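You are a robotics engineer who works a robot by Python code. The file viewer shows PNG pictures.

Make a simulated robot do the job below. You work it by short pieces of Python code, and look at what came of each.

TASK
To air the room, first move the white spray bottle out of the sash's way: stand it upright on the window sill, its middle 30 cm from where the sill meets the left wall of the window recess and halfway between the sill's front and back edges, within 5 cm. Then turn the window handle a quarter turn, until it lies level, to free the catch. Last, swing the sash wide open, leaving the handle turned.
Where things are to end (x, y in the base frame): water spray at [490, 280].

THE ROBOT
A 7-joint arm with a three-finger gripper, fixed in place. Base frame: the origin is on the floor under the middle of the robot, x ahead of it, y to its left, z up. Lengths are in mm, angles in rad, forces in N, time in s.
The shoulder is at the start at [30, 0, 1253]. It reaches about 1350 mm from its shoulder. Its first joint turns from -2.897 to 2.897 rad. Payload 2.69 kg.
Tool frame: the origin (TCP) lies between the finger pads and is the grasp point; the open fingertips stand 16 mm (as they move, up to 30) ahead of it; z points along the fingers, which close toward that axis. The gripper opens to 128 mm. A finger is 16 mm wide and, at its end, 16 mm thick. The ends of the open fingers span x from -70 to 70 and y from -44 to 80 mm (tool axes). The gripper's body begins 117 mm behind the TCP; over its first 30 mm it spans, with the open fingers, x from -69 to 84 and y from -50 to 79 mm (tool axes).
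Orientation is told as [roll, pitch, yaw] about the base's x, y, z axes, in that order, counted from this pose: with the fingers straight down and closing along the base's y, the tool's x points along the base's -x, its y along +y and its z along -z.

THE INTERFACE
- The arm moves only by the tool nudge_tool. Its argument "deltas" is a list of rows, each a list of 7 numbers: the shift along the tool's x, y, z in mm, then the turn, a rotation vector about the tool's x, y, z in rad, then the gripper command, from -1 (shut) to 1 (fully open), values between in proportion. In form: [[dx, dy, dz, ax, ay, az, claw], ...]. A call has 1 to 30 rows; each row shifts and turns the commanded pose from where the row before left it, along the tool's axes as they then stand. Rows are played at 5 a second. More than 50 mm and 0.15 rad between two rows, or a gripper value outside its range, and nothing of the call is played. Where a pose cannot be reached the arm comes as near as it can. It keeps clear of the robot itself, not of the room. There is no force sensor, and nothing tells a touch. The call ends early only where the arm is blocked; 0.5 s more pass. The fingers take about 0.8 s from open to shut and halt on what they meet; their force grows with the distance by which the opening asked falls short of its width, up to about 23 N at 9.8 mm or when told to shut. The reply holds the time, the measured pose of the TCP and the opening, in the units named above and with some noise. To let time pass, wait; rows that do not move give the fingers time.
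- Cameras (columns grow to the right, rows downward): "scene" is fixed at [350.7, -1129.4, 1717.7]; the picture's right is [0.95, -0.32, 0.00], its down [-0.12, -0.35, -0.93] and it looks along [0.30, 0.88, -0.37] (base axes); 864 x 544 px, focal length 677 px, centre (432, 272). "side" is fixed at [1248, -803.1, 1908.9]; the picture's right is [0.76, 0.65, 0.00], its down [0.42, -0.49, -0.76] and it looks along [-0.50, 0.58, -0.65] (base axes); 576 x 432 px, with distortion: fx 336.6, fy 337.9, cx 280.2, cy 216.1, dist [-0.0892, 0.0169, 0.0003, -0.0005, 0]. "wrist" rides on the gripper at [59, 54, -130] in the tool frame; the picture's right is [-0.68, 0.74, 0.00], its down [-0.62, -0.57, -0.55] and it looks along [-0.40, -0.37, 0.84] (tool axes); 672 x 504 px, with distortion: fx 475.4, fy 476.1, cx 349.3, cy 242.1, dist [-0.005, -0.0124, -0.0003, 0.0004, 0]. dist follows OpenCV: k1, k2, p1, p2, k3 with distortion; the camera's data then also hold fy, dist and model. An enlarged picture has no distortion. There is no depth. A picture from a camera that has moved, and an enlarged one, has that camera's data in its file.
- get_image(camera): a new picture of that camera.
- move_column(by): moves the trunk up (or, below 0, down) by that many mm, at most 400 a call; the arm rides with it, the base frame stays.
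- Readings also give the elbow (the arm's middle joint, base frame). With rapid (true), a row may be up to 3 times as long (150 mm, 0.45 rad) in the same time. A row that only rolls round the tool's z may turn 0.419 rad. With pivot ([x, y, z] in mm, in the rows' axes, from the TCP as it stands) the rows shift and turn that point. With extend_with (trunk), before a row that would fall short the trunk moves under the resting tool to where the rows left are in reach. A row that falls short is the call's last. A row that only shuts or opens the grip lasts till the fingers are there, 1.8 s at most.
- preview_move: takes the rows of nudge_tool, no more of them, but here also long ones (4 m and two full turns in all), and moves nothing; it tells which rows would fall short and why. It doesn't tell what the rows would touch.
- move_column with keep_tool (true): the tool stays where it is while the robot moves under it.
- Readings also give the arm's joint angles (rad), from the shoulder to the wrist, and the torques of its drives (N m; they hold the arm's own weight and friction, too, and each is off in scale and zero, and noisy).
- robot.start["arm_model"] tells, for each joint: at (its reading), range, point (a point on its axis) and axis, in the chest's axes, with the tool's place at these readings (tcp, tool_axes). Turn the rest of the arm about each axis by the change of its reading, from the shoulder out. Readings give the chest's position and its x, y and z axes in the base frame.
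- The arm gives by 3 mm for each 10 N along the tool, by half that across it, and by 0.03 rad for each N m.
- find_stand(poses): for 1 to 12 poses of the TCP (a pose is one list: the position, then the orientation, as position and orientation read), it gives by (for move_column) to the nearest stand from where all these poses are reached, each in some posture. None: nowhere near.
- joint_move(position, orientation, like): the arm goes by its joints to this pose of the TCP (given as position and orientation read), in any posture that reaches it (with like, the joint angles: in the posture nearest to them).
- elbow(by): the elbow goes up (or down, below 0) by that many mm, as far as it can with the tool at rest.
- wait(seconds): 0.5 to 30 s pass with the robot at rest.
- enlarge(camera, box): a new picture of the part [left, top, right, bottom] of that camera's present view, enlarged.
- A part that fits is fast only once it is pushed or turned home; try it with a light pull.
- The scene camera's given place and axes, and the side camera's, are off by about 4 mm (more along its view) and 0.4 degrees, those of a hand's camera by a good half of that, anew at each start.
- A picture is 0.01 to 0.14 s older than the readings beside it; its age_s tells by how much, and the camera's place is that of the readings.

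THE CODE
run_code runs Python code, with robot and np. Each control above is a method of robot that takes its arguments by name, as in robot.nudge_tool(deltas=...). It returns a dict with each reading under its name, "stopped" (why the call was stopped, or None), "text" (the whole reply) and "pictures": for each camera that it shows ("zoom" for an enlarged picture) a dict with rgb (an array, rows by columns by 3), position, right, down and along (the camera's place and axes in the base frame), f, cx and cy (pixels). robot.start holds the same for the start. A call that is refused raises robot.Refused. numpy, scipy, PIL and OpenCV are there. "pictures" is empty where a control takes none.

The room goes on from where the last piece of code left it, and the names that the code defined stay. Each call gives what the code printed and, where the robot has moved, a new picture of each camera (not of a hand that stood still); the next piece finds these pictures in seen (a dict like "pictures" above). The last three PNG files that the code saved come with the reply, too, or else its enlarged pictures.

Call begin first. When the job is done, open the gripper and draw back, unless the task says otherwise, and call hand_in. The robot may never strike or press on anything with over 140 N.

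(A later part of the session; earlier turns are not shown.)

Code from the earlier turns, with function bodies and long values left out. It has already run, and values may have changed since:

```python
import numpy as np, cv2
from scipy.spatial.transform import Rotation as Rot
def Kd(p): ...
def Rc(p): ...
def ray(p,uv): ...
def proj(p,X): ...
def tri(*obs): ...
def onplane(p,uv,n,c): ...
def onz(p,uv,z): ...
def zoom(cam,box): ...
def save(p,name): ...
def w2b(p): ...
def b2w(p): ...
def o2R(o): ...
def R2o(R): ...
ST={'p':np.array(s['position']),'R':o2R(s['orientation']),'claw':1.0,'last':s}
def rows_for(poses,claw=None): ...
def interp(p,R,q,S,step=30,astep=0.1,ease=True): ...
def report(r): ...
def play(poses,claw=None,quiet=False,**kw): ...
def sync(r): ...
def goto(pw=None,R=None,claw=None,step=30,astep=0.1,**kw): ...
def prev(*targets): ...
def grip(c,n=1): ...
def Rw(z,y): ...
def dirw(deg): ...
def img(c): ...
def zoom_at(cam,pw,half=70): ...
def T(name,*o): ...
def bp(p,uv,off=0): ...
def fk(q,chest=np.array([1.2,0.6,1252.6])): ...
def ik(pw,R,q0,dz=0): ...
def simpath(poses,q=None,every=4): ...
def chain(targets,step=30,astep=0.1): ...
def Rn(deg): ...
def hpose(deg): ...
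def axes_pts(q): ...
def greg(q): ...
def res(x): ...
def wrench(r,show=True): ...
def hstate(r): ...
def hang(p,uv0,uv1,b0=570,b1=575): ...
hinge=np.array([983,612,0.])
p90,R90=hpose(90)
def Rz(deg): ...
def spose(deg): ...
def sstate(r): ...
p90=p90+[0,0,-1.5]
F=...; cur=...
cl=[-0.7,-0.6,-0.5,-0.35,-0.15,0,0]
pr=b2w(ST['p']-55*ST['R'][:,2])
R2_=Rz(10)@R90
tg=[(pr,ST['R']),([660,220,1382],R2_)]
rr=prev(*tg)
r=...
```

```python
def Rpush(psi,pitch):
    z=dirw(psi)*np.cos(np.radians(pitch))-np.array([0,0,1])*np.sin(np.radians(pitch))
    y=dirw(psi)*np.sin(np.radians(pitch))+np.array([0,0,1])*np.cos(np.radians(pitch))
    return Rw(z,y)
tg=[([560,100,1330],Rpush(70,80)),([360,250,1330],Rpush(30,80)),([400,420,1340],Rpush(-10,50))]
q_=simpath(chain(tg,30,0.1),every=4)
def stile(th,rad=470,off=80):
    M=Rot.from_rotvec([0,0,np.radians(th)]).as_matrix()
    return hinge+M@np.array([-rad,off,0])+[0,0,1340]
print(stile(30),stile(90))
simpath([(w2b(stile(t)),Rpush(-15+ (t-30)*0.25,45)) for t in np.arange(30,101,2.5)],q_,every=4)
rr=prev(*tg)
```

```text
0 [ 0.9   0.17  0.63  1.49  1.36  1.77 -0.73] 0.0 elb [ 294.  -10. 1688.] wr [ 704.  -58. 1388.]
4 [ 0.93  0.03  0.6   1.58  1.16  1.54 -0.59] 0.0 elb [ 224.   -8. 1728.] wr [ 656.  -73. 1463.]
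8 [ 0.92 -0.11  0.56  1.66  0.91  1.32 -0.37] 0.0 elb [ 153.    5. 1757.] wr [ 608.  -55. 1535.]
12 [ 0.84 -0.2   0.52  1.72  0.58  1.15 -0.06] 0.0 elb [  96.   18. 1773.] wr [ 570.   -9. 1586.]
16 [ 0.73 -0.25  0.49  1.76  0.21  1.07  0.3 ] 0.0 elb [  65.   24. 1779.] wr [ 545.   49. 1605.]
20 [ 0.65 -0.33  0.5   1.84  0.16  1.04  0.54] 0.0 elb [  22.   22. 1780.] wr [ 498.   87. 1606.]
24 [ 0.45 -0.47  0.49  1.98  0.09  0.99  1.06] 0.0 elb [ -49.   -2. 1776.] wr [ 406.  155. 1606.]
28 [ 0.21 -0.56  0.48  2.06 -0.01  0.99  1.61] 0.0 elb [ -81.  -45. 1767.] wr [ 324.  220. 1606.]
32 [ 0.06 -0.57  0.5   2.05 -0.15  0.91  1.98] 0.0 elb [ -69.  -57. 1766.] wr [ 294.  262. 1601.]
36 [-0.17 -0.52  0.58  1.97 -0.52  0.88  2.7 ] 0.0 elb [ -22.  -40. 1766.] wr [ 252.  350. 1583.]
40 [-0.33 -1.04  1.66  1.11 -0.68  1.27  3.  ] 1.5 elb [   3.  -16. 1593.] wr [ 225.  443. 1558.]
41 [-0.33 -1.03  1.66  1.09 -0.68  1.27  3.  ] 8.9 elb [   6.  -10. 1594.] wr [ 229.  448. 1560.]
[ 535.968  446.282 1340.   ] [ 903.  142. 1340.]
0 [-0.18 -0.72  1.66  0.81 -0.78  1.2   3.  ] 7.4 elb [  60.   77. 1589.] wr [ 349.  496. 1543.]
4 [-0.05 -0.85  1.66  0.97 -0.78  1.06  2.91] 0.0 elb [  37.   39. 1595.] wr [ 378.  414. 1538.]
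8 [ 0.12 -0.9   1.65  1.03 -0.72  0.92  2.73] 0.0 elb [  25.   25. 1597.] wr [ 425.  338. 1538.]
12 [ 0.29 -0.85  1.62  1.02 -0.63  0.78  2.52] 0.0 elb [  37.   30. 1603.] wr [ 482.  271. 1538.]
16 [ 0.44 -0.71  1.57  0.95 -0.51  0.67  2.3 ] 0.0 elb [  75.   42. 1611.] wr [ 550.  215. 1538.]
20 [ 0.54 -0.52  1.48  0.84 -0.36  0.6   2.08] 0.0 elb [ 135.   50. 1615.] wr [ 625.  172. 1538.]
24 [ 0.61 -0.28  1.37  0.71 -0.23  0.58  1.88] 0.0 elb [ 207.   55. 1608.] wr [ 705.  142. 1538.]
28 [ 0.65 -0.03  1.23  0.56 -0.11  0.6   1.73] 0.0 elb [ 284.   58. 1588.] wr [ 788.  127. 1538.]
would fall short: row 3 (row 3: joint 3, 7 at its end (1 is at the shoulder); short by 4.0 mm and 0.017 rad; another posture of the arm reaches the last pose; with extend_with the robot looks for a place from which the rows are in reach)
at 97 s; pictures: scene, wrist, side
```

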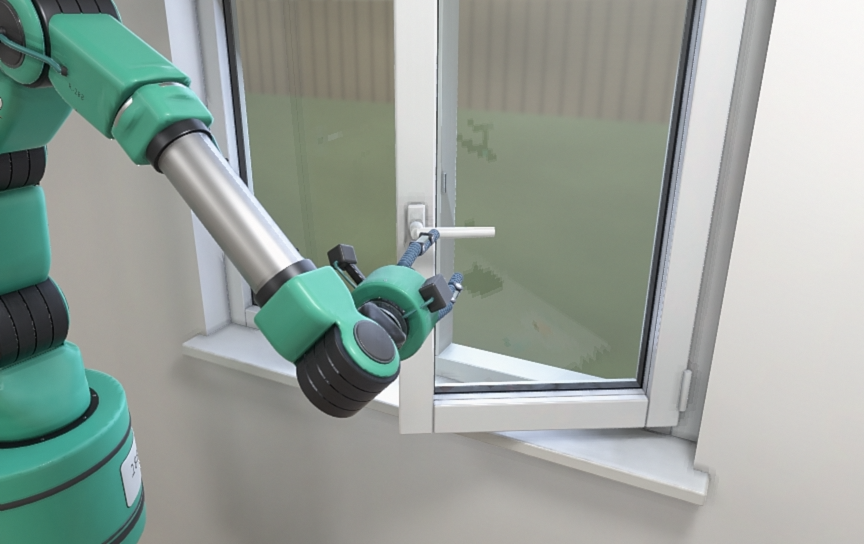

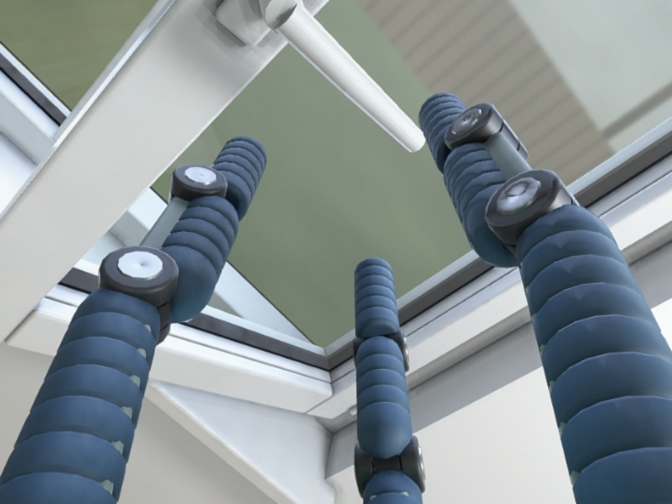

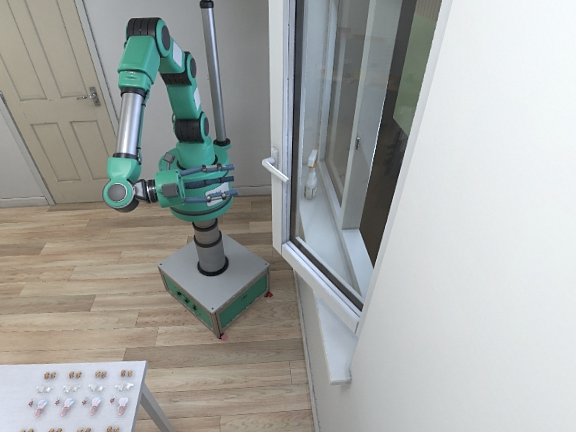

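```python
def Rp(psi,pitch,roll=-60): return Rpush(psi,pitch)@Rot.from_rotvec([0,0,np.radians(roll)]).as_matrix()
tg=[([560,100,1330],Rp(70,80,-20)),([350,240,1330],Rp(30,80)),([380,440,1340],Rp(-15,50))]
q_=simpath(chain(tg,30,0.1),every=6)
rr=prev(*tg)
if 'every row is in reach' in rr['text']:
    r=play(chain(tg,30,0.1),claw=-1.0);wrench(r)
```

```text
0 [ 0.9   0.17  0.63  1.49  1.36  1.77 -0.74] 0.0 elb [ 295.  -10. 1688.] wr [ 706.  -58. 1388.]
6 [ 0.92 -0.02  0.58  1.58  1.    1.48 -0.6 ] 0.0 elb [ 199.   -3. 1740.] wr [ 648.  -66. 1503.]
12 [ 0.84 -0.19  0.54  1.67  0.55  1.2  -0.31] 0.0 elb [ 107.   18. 1769.] wr [ 584.   -8. 1587.]
18 [ 0.71 -0.28  0.53  1.75  0.18  1.08 -0.01] 0.0 elb [  56.   25. 1776.] wr [ 536.   59. 1606.]
24 [ 0.46 -0.51  0.54  1.96  0.09  1.01  0.29] 0.0 elb [ -56.   -4. 1770.] wr [ 402.  151. 1606.]
30 [ 0.17 -0.62  0.53  2.06 -0.03  0.99  0.65] 0.0 elb [ -94.  -59. 1758.] wr [ 304.  222. 1605.]
36 [-0.2  -0.56  0.62  1.95 -0.49  0.93  1.65] 0.0 elb [ -26.  -48. 1761.] wr [ 241.  350. 1586.]
42 [-0.41 -0.38  0.71  1.74 -0.79  1.13  2.35] 0.0 elb [  33.   51. 1757.] wr [ 206.  487. 1554.]
every row is in reach
t 106.7 w [ 376.   438.3 1340. ] err(w) [-4.  -1.7  0. ] rot err [ 0.001 -0.004  0.003] width 2.6 stopped None
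   q [-0.414, -0.363, 0.675, 1.766, -0.794, 1.119, 2.365] tq [0.05, -13.31, -30.15, -15.19, -1.56, 0.3, -0.04] elbow(w) [  30.   50. 1762.]
   applied F(w) [ 0.7  0.7 -0.3] M [-0.07  0.   -0.04]
at 107 s; pictures: scene, wrist, side
```

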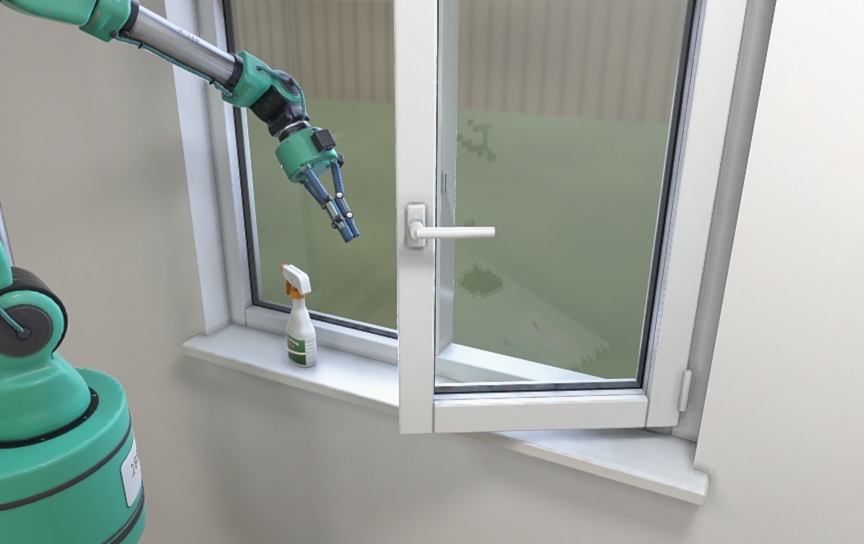

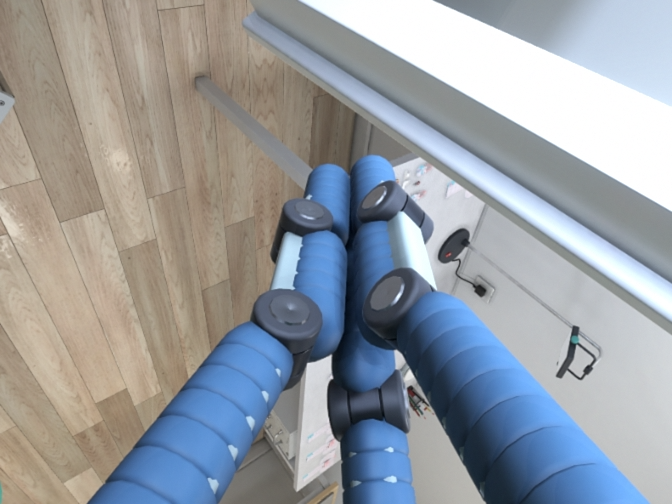

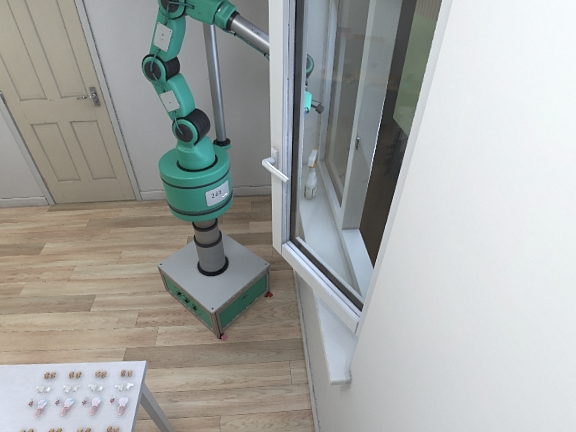

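```python
E1=seen['wrist']
r=goto([430,470,1340],Rp(0,50),step=20);wrench(r)
E2=img('wrist')
def sashpts(th,loc):
    M=Rot.from_rotvec([0,0,np.radians(th)]).as_matrix();return [w2b(hinge+M@np.array(l,float)) for l in loc]
def plan_ray(p,uv,th):
    o,v=ray(p,uv);M=Rot.from_rotvec([0,0,np.radians(th)]).as_matrix()
    return M.T@(b2w(o)-hinge),M.T@b2w(v)
```

```text
t 108.4 w [ 427.   467.8 1343. ] err(w) [-3.  -2.2  3. ] rot err [-0.001 -0.001  0.003] width 2.6 stopped None
   q [-0.316, -0.353, 0.667, 1.761, -0.826, 0.894, 2.101] tq [-0.13, -14.04, -30.41, -15.19, -1.61, -0.1, -0.01] elbow(w) [  37.   50. 1761.]
   applied F(w) [-0.2 -0.3 -1.3] M [ 0.18 -0.66  0.13]
at 108 s; pictures: scene, wrist, side
```

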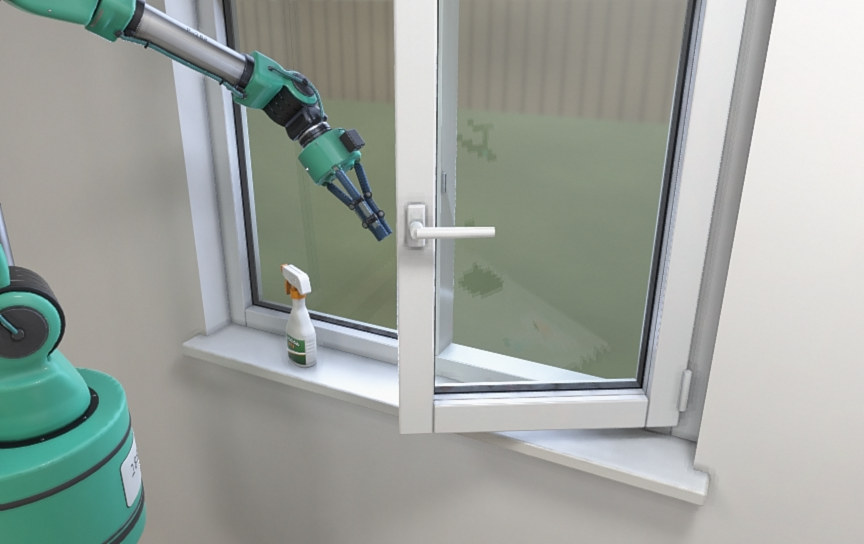

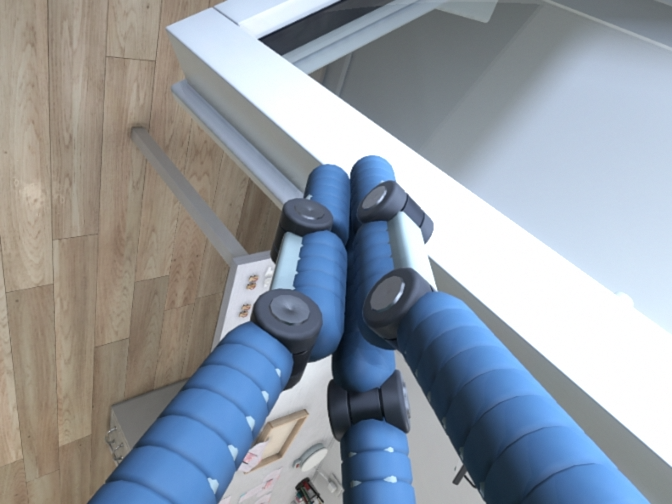

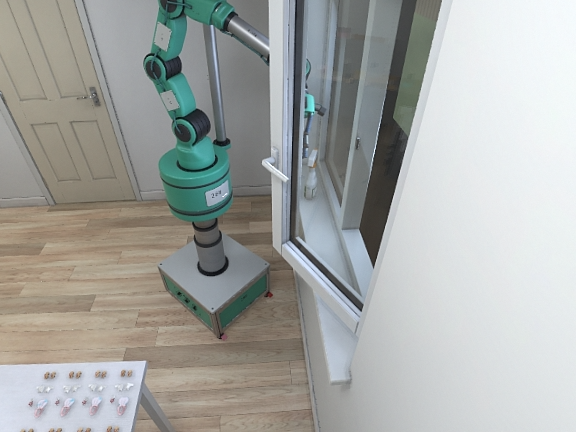

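```python
def loc_on_z(p,uv,th,z):
    o,v=plan_ray(p,uv,th);return (o+v*(z-o[2])/v[2]).round(1)
print('lip corner',loc_on_z(E2,(171,89),30,986),loc_on_z(E1,(242,24),30,986))
for z in (990,1000):
  print('outer corner',loc_on_z(E2,(166,27),30,z),'inner edge of stile',loc_on_z(E2,(213,8),30,z))
def vedge(obs,th):
    A=[];b=[]
    for p,uv in obs:
        o,v=plan_ray(p,uv,th);n=np.array([-v[1],v[0]]);n/=np.linalg.norm(n);A.append(n);b.append(n@o[:2])
    return np.linalg.lstsq(np.array(A),np.array(b),rcond=None)[0].round(1)
print('outer edge',vedge([(E1,(400,50)),(E1,(640,200)),(E2,(300,150)),(E2,(620,440))],30))
print('glass edge',vedge([(E1,(480,18)),(E1,(660,100)),(E2,(400,140)),(E2,(660,320))],30))
for p,uv in [(E2,(400,140)),(E2,(660,320)),(E1,(480,18)),(E1,(660,100)),(E2,(300,150)),(E2,(620,440)),(E1,(400,50)),(E1,(640,200))]:
    o,v=plan_ray(p,uv,30);print(uv,[(o+v*(y-o[1])/v[1]).round(0) for y in (70,80)])
```

```text
lip corner [-515.4   16.9  986. ] [-513.3   17.4  986. ]
outer corner [-497.5   73.6  990. ] inner edge of stile [-450.2   72.4  990. ]
outer corner [-500.    78.1 1000. ] inner edge of stile [-453.7   77.  1000. ]
outer edge [-536.9  133.4]
glass edge [-466.1   91.4]
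(400, 140) [array([-450.,   70., 1246.]), array([-458.,   80., 1255.])]
(660, 320) [array([-449.,   70., 1418.]), array([-457.,   80., 1418.])]
(480, 18) [array([-446.,   70., 1236.]), array([-455.,   80., 1245.])]
(660, 100) [array([-449.,   70., 1354.]), array([-457.,   80., 1358.])]
(300, 150) [array([-502.,   70., 1208.]), array([-507.,   80., 1219.])]
(620, 440) [array([-507.,   70., 1436.]), array([-512.,   80., 1436.])]
(400, 50) [array([-492.,   70., 1211.]), array([-499.,   80., 1221.])]
(640, 200) [array([-501.,   70., 1380.]), array([-508.,   80., 1382.])]
at 108 s; pictures: none, as the robot has not moved
```

```python
tipP=np.array([[9.3*np.cos(a)+8*np.cos(t),9.3*np.sin(a)+8*np.sin(t),26] for a in np.radians([90,210,330]) for t in np.linspace(0,2*np.pi,24,endpoint=False)])
def ppose(th,gap=0,z=1320):
    R=Rp(-20+(th-30)/3,45)
    M=Rot.from_rotvec([0,0,np.radians(th)]).as_matrix()
    loc=(b2w(tipP@R.T))@M      # in sash axes
    w_=np.exp(-(loc[:,1]-loc[:,1].min())/1.5);sp=(loc*w_[:,None]).sum(0)/w_.sum();sp[1]=loc[:,1].min()
    return w2b(hinge+M@(np.array([-477,74+gap,z])-sp)+[2.5,1,0]),R
def pstate(r):
    F,M=wrench(r);return F
print(b2w(ppose(30,25)[0]),b2w(ppose(30)[0]),b2w(ppose(90)[0]))
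p_,R_=ppose(30,25)
rr=prev((b2w(p_),R_),*[(b2w(ppose(t)[0]),ppose(t)[1]) for t in range(30,96,5)])
r=goto(b2w(p_),R_,step=15);pstate(r)
r=play([ppose(30,g) for g in (18,12,8,4,0)]+[ppose(t) for t in np.arange(30.6,34,0.7)]);F=pstate(r)
```

```text
[ 503.719  482.045 1331.892] [ 516.219  460.394 1331.892] [ 884.17   136.    1330.272]
every row is in reach
t 110.6 w [ 501.6  480.5 1332.6] err(w) [-2.1 -1.5  0.7] rot err [-0.005  0.     0.005] width 2.6 stopped None
   q [-0.278, -0.148, 0.682, 1.552, -0.897, 1.11, 2.375] tq [-0.16, -21.44, -34.37, -14.98, -1.88, 0.48, 0.02] elbow(w) [  85.  144. 1743.]
   applied F(w) [-0.9 -1.4 -0. ] M [ 0.28 -0.52  0.37]
t 113.0 w [ 525.8  432.2 1333. ] err(w) [-0.9 -1.3  1.3] rot err [-0.002 -0.001  0.005] width 2.6 stopped None
   q [-0.197, -0.216, 0.696, 1.62, -0.923, 1.031, 2.327] tq [-0.26, -19.08, -34.02, -15.19, -1.87, 0.39, 0.02] elbow(w) [  80.  110. 1750.]
   applied F(w) [-0.5 -0.2  0.1] M [ 0.04 -0.49  0.13]
at 113 s; pictures: scene, wrist, side
```

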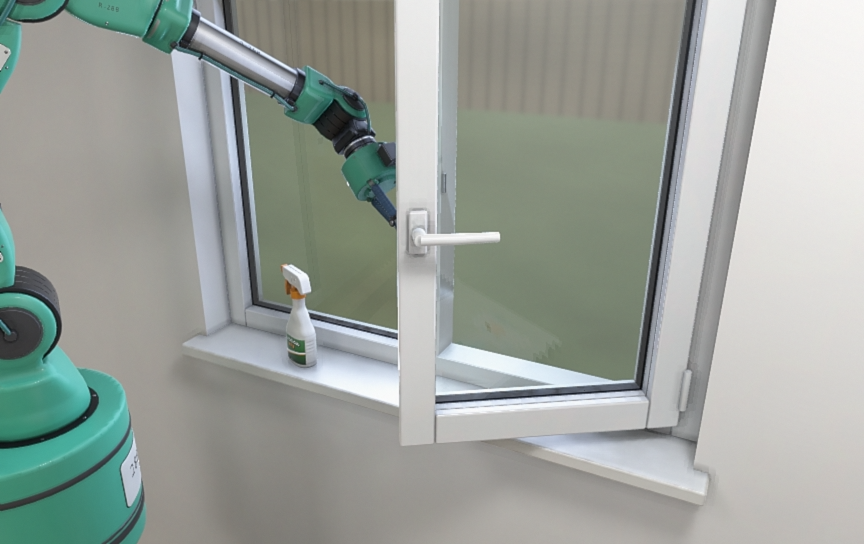

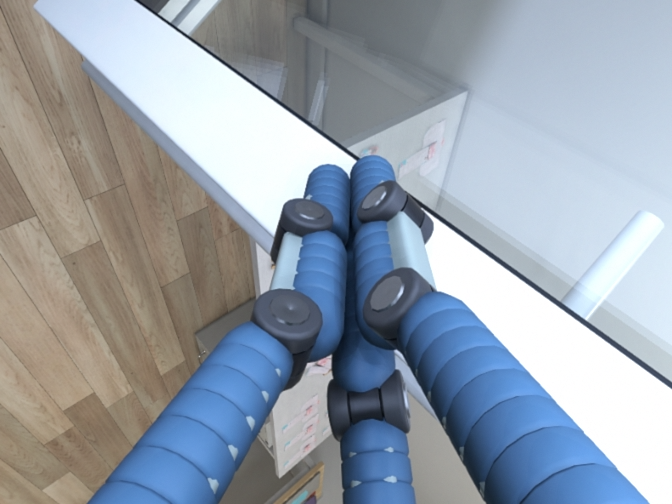

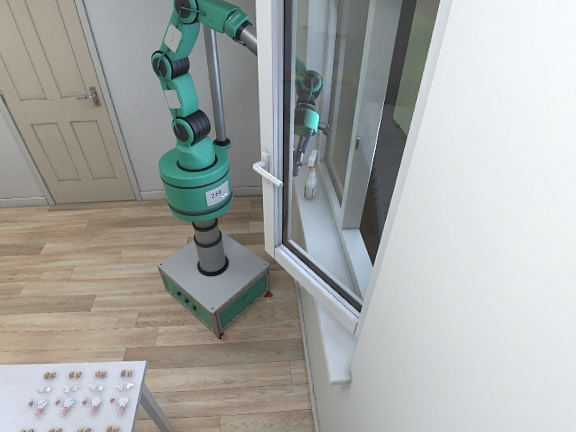

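```python
def sash_angle(p,uv,z=986):
    X=b2w(onz(p,uv,z));d=X-hinge;print('corner',X.round(0),'r',np.hypot(*d[:2]).round(0),'angle',(np.degrees(np.arctan2(-d[1],-d[0]))+0.4).round(1))
sash_angle(seen['scene'],(400,446))
cur=33.4
for tgt in (45,58,70):
    n=int(np.ceil((tgt-cur)/1.1))
    r=play([ppose(t) for t in np.linspace(cur,tgt,n+1)[1:]]);F=pstate(r);cur=tgt
    if r['stopped'] or np.linalg.norm(F)>15: break
```

```text
corner [549. 327. 986.] r 519.0 angle 33.7
t 115.7 w [ 571.   346.1 1332.1] err(w) [-2.9 -1.   0.8] rot err [-0.004 -0.    -0.003] width 2.6 stopped None
   q [-0.023, -0.318, 0.714, 1.721, -0.967, 0.859, 2.194] tq [0.41, -16.68, -32.9, -15.17, -1.51, 0.19, -0.01] elbow(w) [  70.   65. 1756.]
   applied F(w) [-0.9 -2.2  0.5] M [ 0.46 -0.25  0.49]
t 118.6 w [ 643.2  264.5 1331.9] err(w) [-2.5  0.6  1.1] rot err [ 0.001  0.    -0.001] width 2.6 stopped None
   q [0.208, -0.33, 0.703, 1.745, -0.965, 0.639, 1.981] tq [-0.24, -16.02, -32.03, -15.79, -1.22, -0.16, -0.02] elbow(w) [  64.   51. 1758.]
   applied F(w) [-0.8  0.1 -0.2] M [-0.08 -0.4  -0.01]
t 121.1 w [ 724.7  202.9 1332.1] err(w) [-2.   0.4  1.6] rot err [0.002 0.001 0.003] width 2.6 stopped None
   q [0.401, -0.236, 0.651, 1.703, -0.88, 0.452, 1.717] tq [-0.15, -18.83, -33.66, -16.04, -0.69, -0.79, -0.04] elbow(w) [ 104.   53. 1757.]
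   applied F(w) [-0.8 -0.4  0.5] M [0.27 0.06 0.28]
at 121 s; pictures: scene, wrist, side
```

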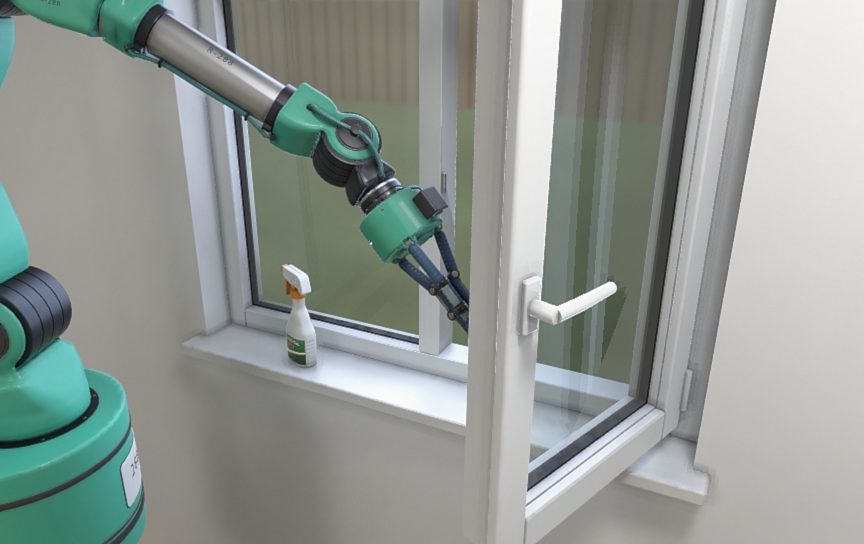

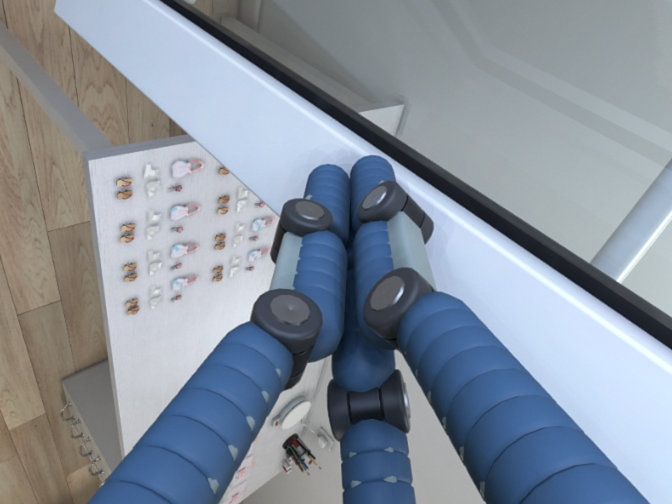

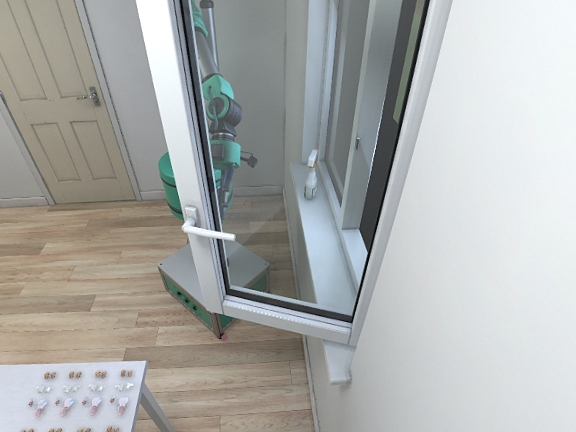

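```python
for tgt in (73,75,77,79,81,83,85,87,89):
    r=play([ppose(t) for t in np.linspace(cur,tgt,4)[1:]],quiet=True);cur=tgt
    F,M=wrench(r,False);print(tgt,b2w(np.array(r['position'])-ST['p']).round(1),F.round(1),r['joint angles'][4:6])
    if r['stopped'] or np.linalg.norm(F)>8: break
```

```text
73 [-2.1 -1.1  1.2] [-0.6  0.  -0.2] [-0.833, 0.412]
75 [-1.6  0.3  1.8] [-2.1 -0.6 -0.5] [-0.799, 0.393]
77 [-2.8 -0.2  1.4] [ 0.2  0.8 -0.2] [-0.77, 0.375]
79 [-1.8  0.6  0.3] [-1.6  0.   0.2] [-0.738, 0.358]
81 [-15.2   5.6   1.4] [24.2 -5.7 -6.1] [-0.653, 0.344]
at 126 s; pictures: scene, wrist, side
```

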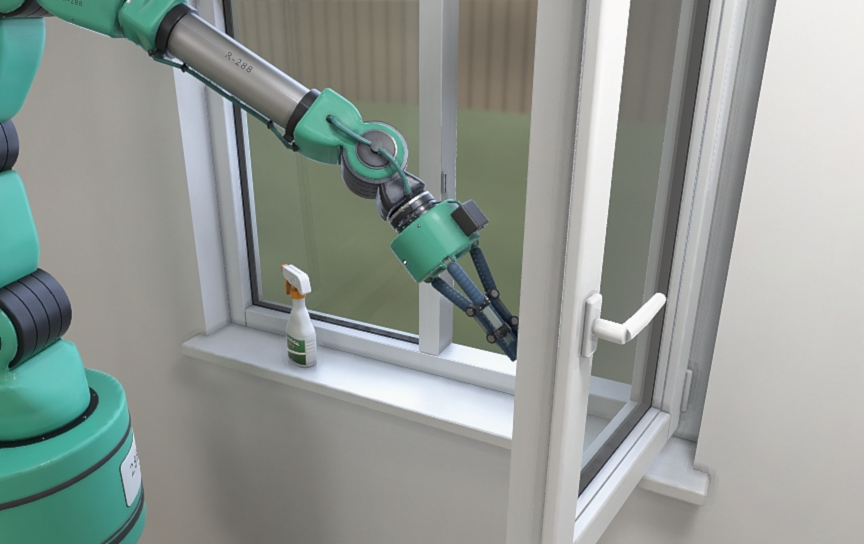

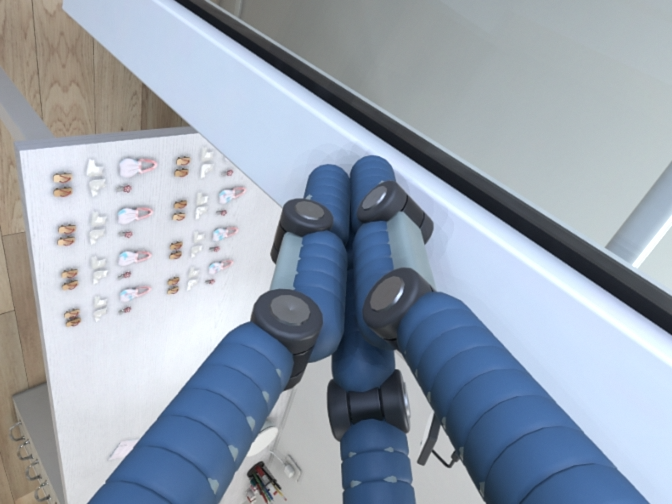

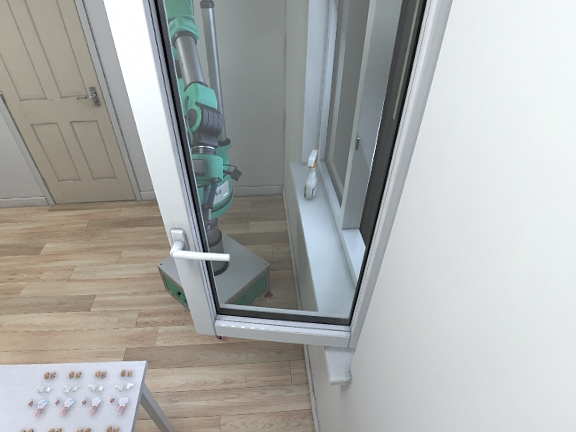

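```python
r=play([ppose(t) for t in (80.6,80.2,79.9,79.6,79.3,79,78.5,78,77)]);pstate(r)
pw=b2w(ST['p'])
r=goto([600,190,1370],step=25)
r=goto([480,200,1400],Rp(10,70),claw=1.0,step=25)
robot.wait(seconds=3)
f1=zoom('scene',[240,240,360,390]); f2=zoom('side',[150,205,260,290]); f3=zoom('scene',[540,250,700,400])
```

```text
t 128.5 w [ 778.1  174.4 1330.7] err(w) [-1.   0.4  0.3] rot err [-0.003 -0.004  0.005] width 2.6 stopped None
   q [0.496, -0.138, 0.604, 1.658, -0.791, 0.363, 1.539] tq [0.0, -21.42, -34.46, -15.54, -0.83, -1.02, 0.08] elbow(w) [ 142.   56. 1760.]
   applied F(w) [-2.3 -0.2 -1.4] M [-0.22 -1.54 -0.26]
t 131.2 w [ 597.6  190.3 1370.1] err(w) [-2.4  0.3  0.1] rot err [-0.003 -0.004  0.005] width 2.6 stopped None
   q [0.333, -0.499, 0.632, 1.92, -0.806, 0.515, 1.644] tq [-0.27, -10.15, -28.27, -16.18, -1.11, -0.73, -0.01] elbow(w) [ -24.    1. 1763.]
t 133.4 w [ 477.4  199.5 1398.5] err(w) [-2.6 -0.5 -1.5] rot err [-0.003 -0.005  0.003] width 127.8 stopped None
   q [0.367, -0.464, 0.379, 1.972, -0.106, 0.913, 0.815] tq [-0.03, -7.26, -24.01, -16.56, -0.22, -0.75, -0.04] elbow(w) [ -73.  -19. 1778.]
at 136 s; pictures: scene, wrist, side, 156_zoom.png, 157_zoom.png, 158_zoom.png
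```

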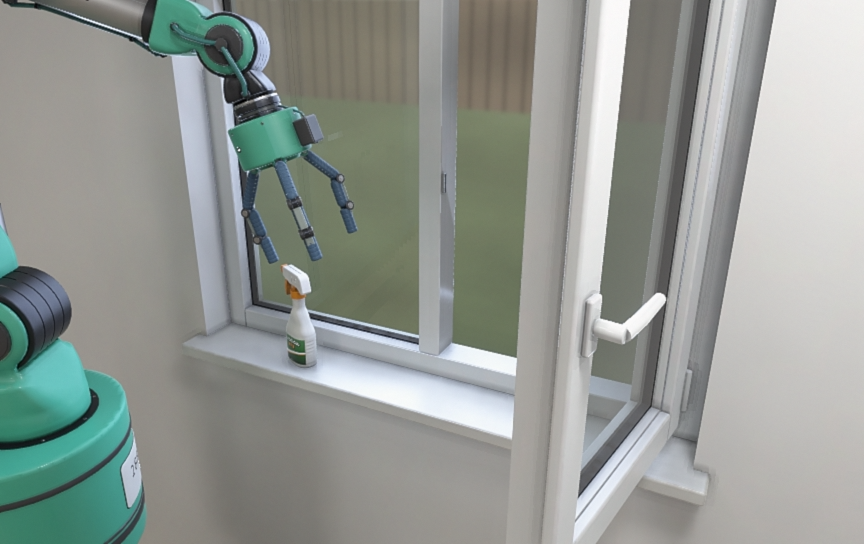

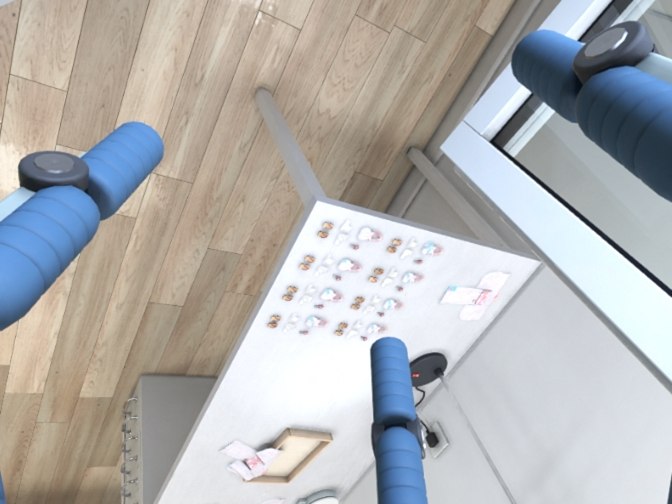

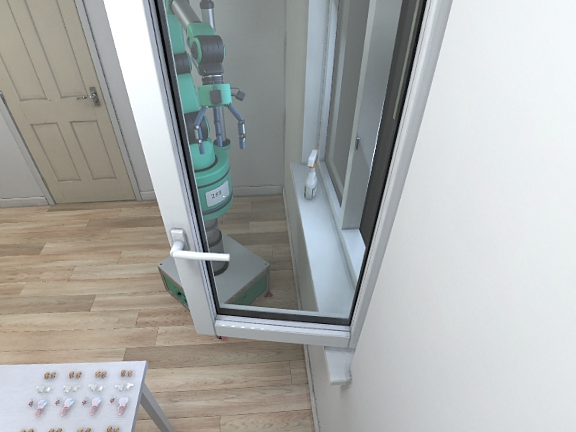

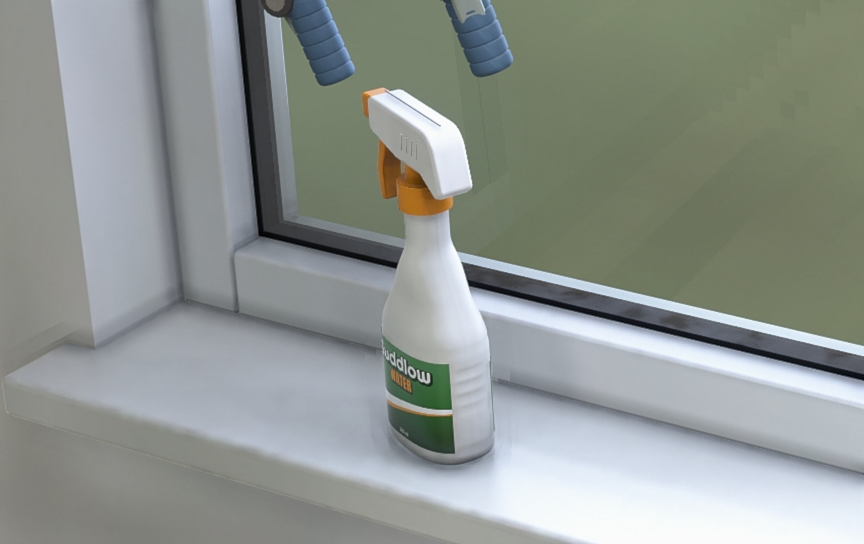

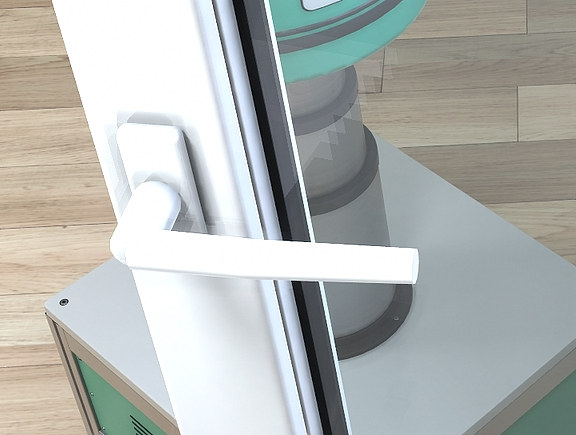

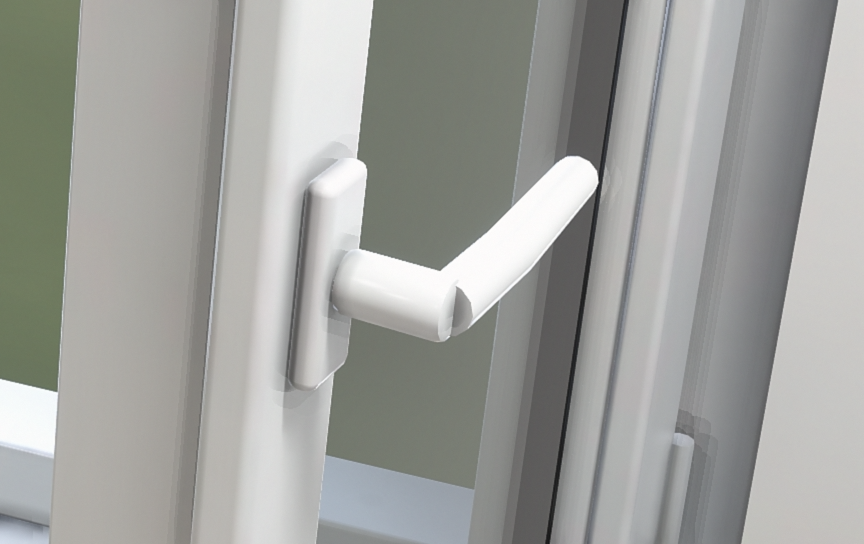

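```python
A=T('hub',(f2,(128,246)),(f3,(448,311)));B=T('tip',(f2,(414,267)),(f3,(578,174)))
d=B-A;print('handle slope deg',np.degrees(np.arctan2(d[2],np.hypot(*d[:2]))))
e=A-hinge;e0=np.array([495.4,568,0])-hinge;print('sash deg',np.degrees(np.arctan2(np.cross(e0,e)[2],e0[:2]@e[:2])))
X=b2w(onz(f1,(440,440),948));Y=b2w(onz(f1,(140,322),948));print('bottle base',X,w2b(X),'recess wall',Y)
print('collar',w2b(b2w(onz(f1,(425,199),1112))))
```

```text
hub [ 942.9  122.6 1388.1] [0.9 0.9]
tip [ 961.9  242.6 1387.7] [0.1 0.1]
handle slope deg -0.18730904750840216
sash deg 80.16427275145831
bottle base [164.121 555.79  948.   ] [509.054 276.952 948.   ] recess wall [-126.871  600.556  948.   ]
collar [ 512.566  285.06  1112.   ]
at 136 s; pictures: none, as the robot has not moved
```

Request:
hand_in()

```text
Handed in.
```

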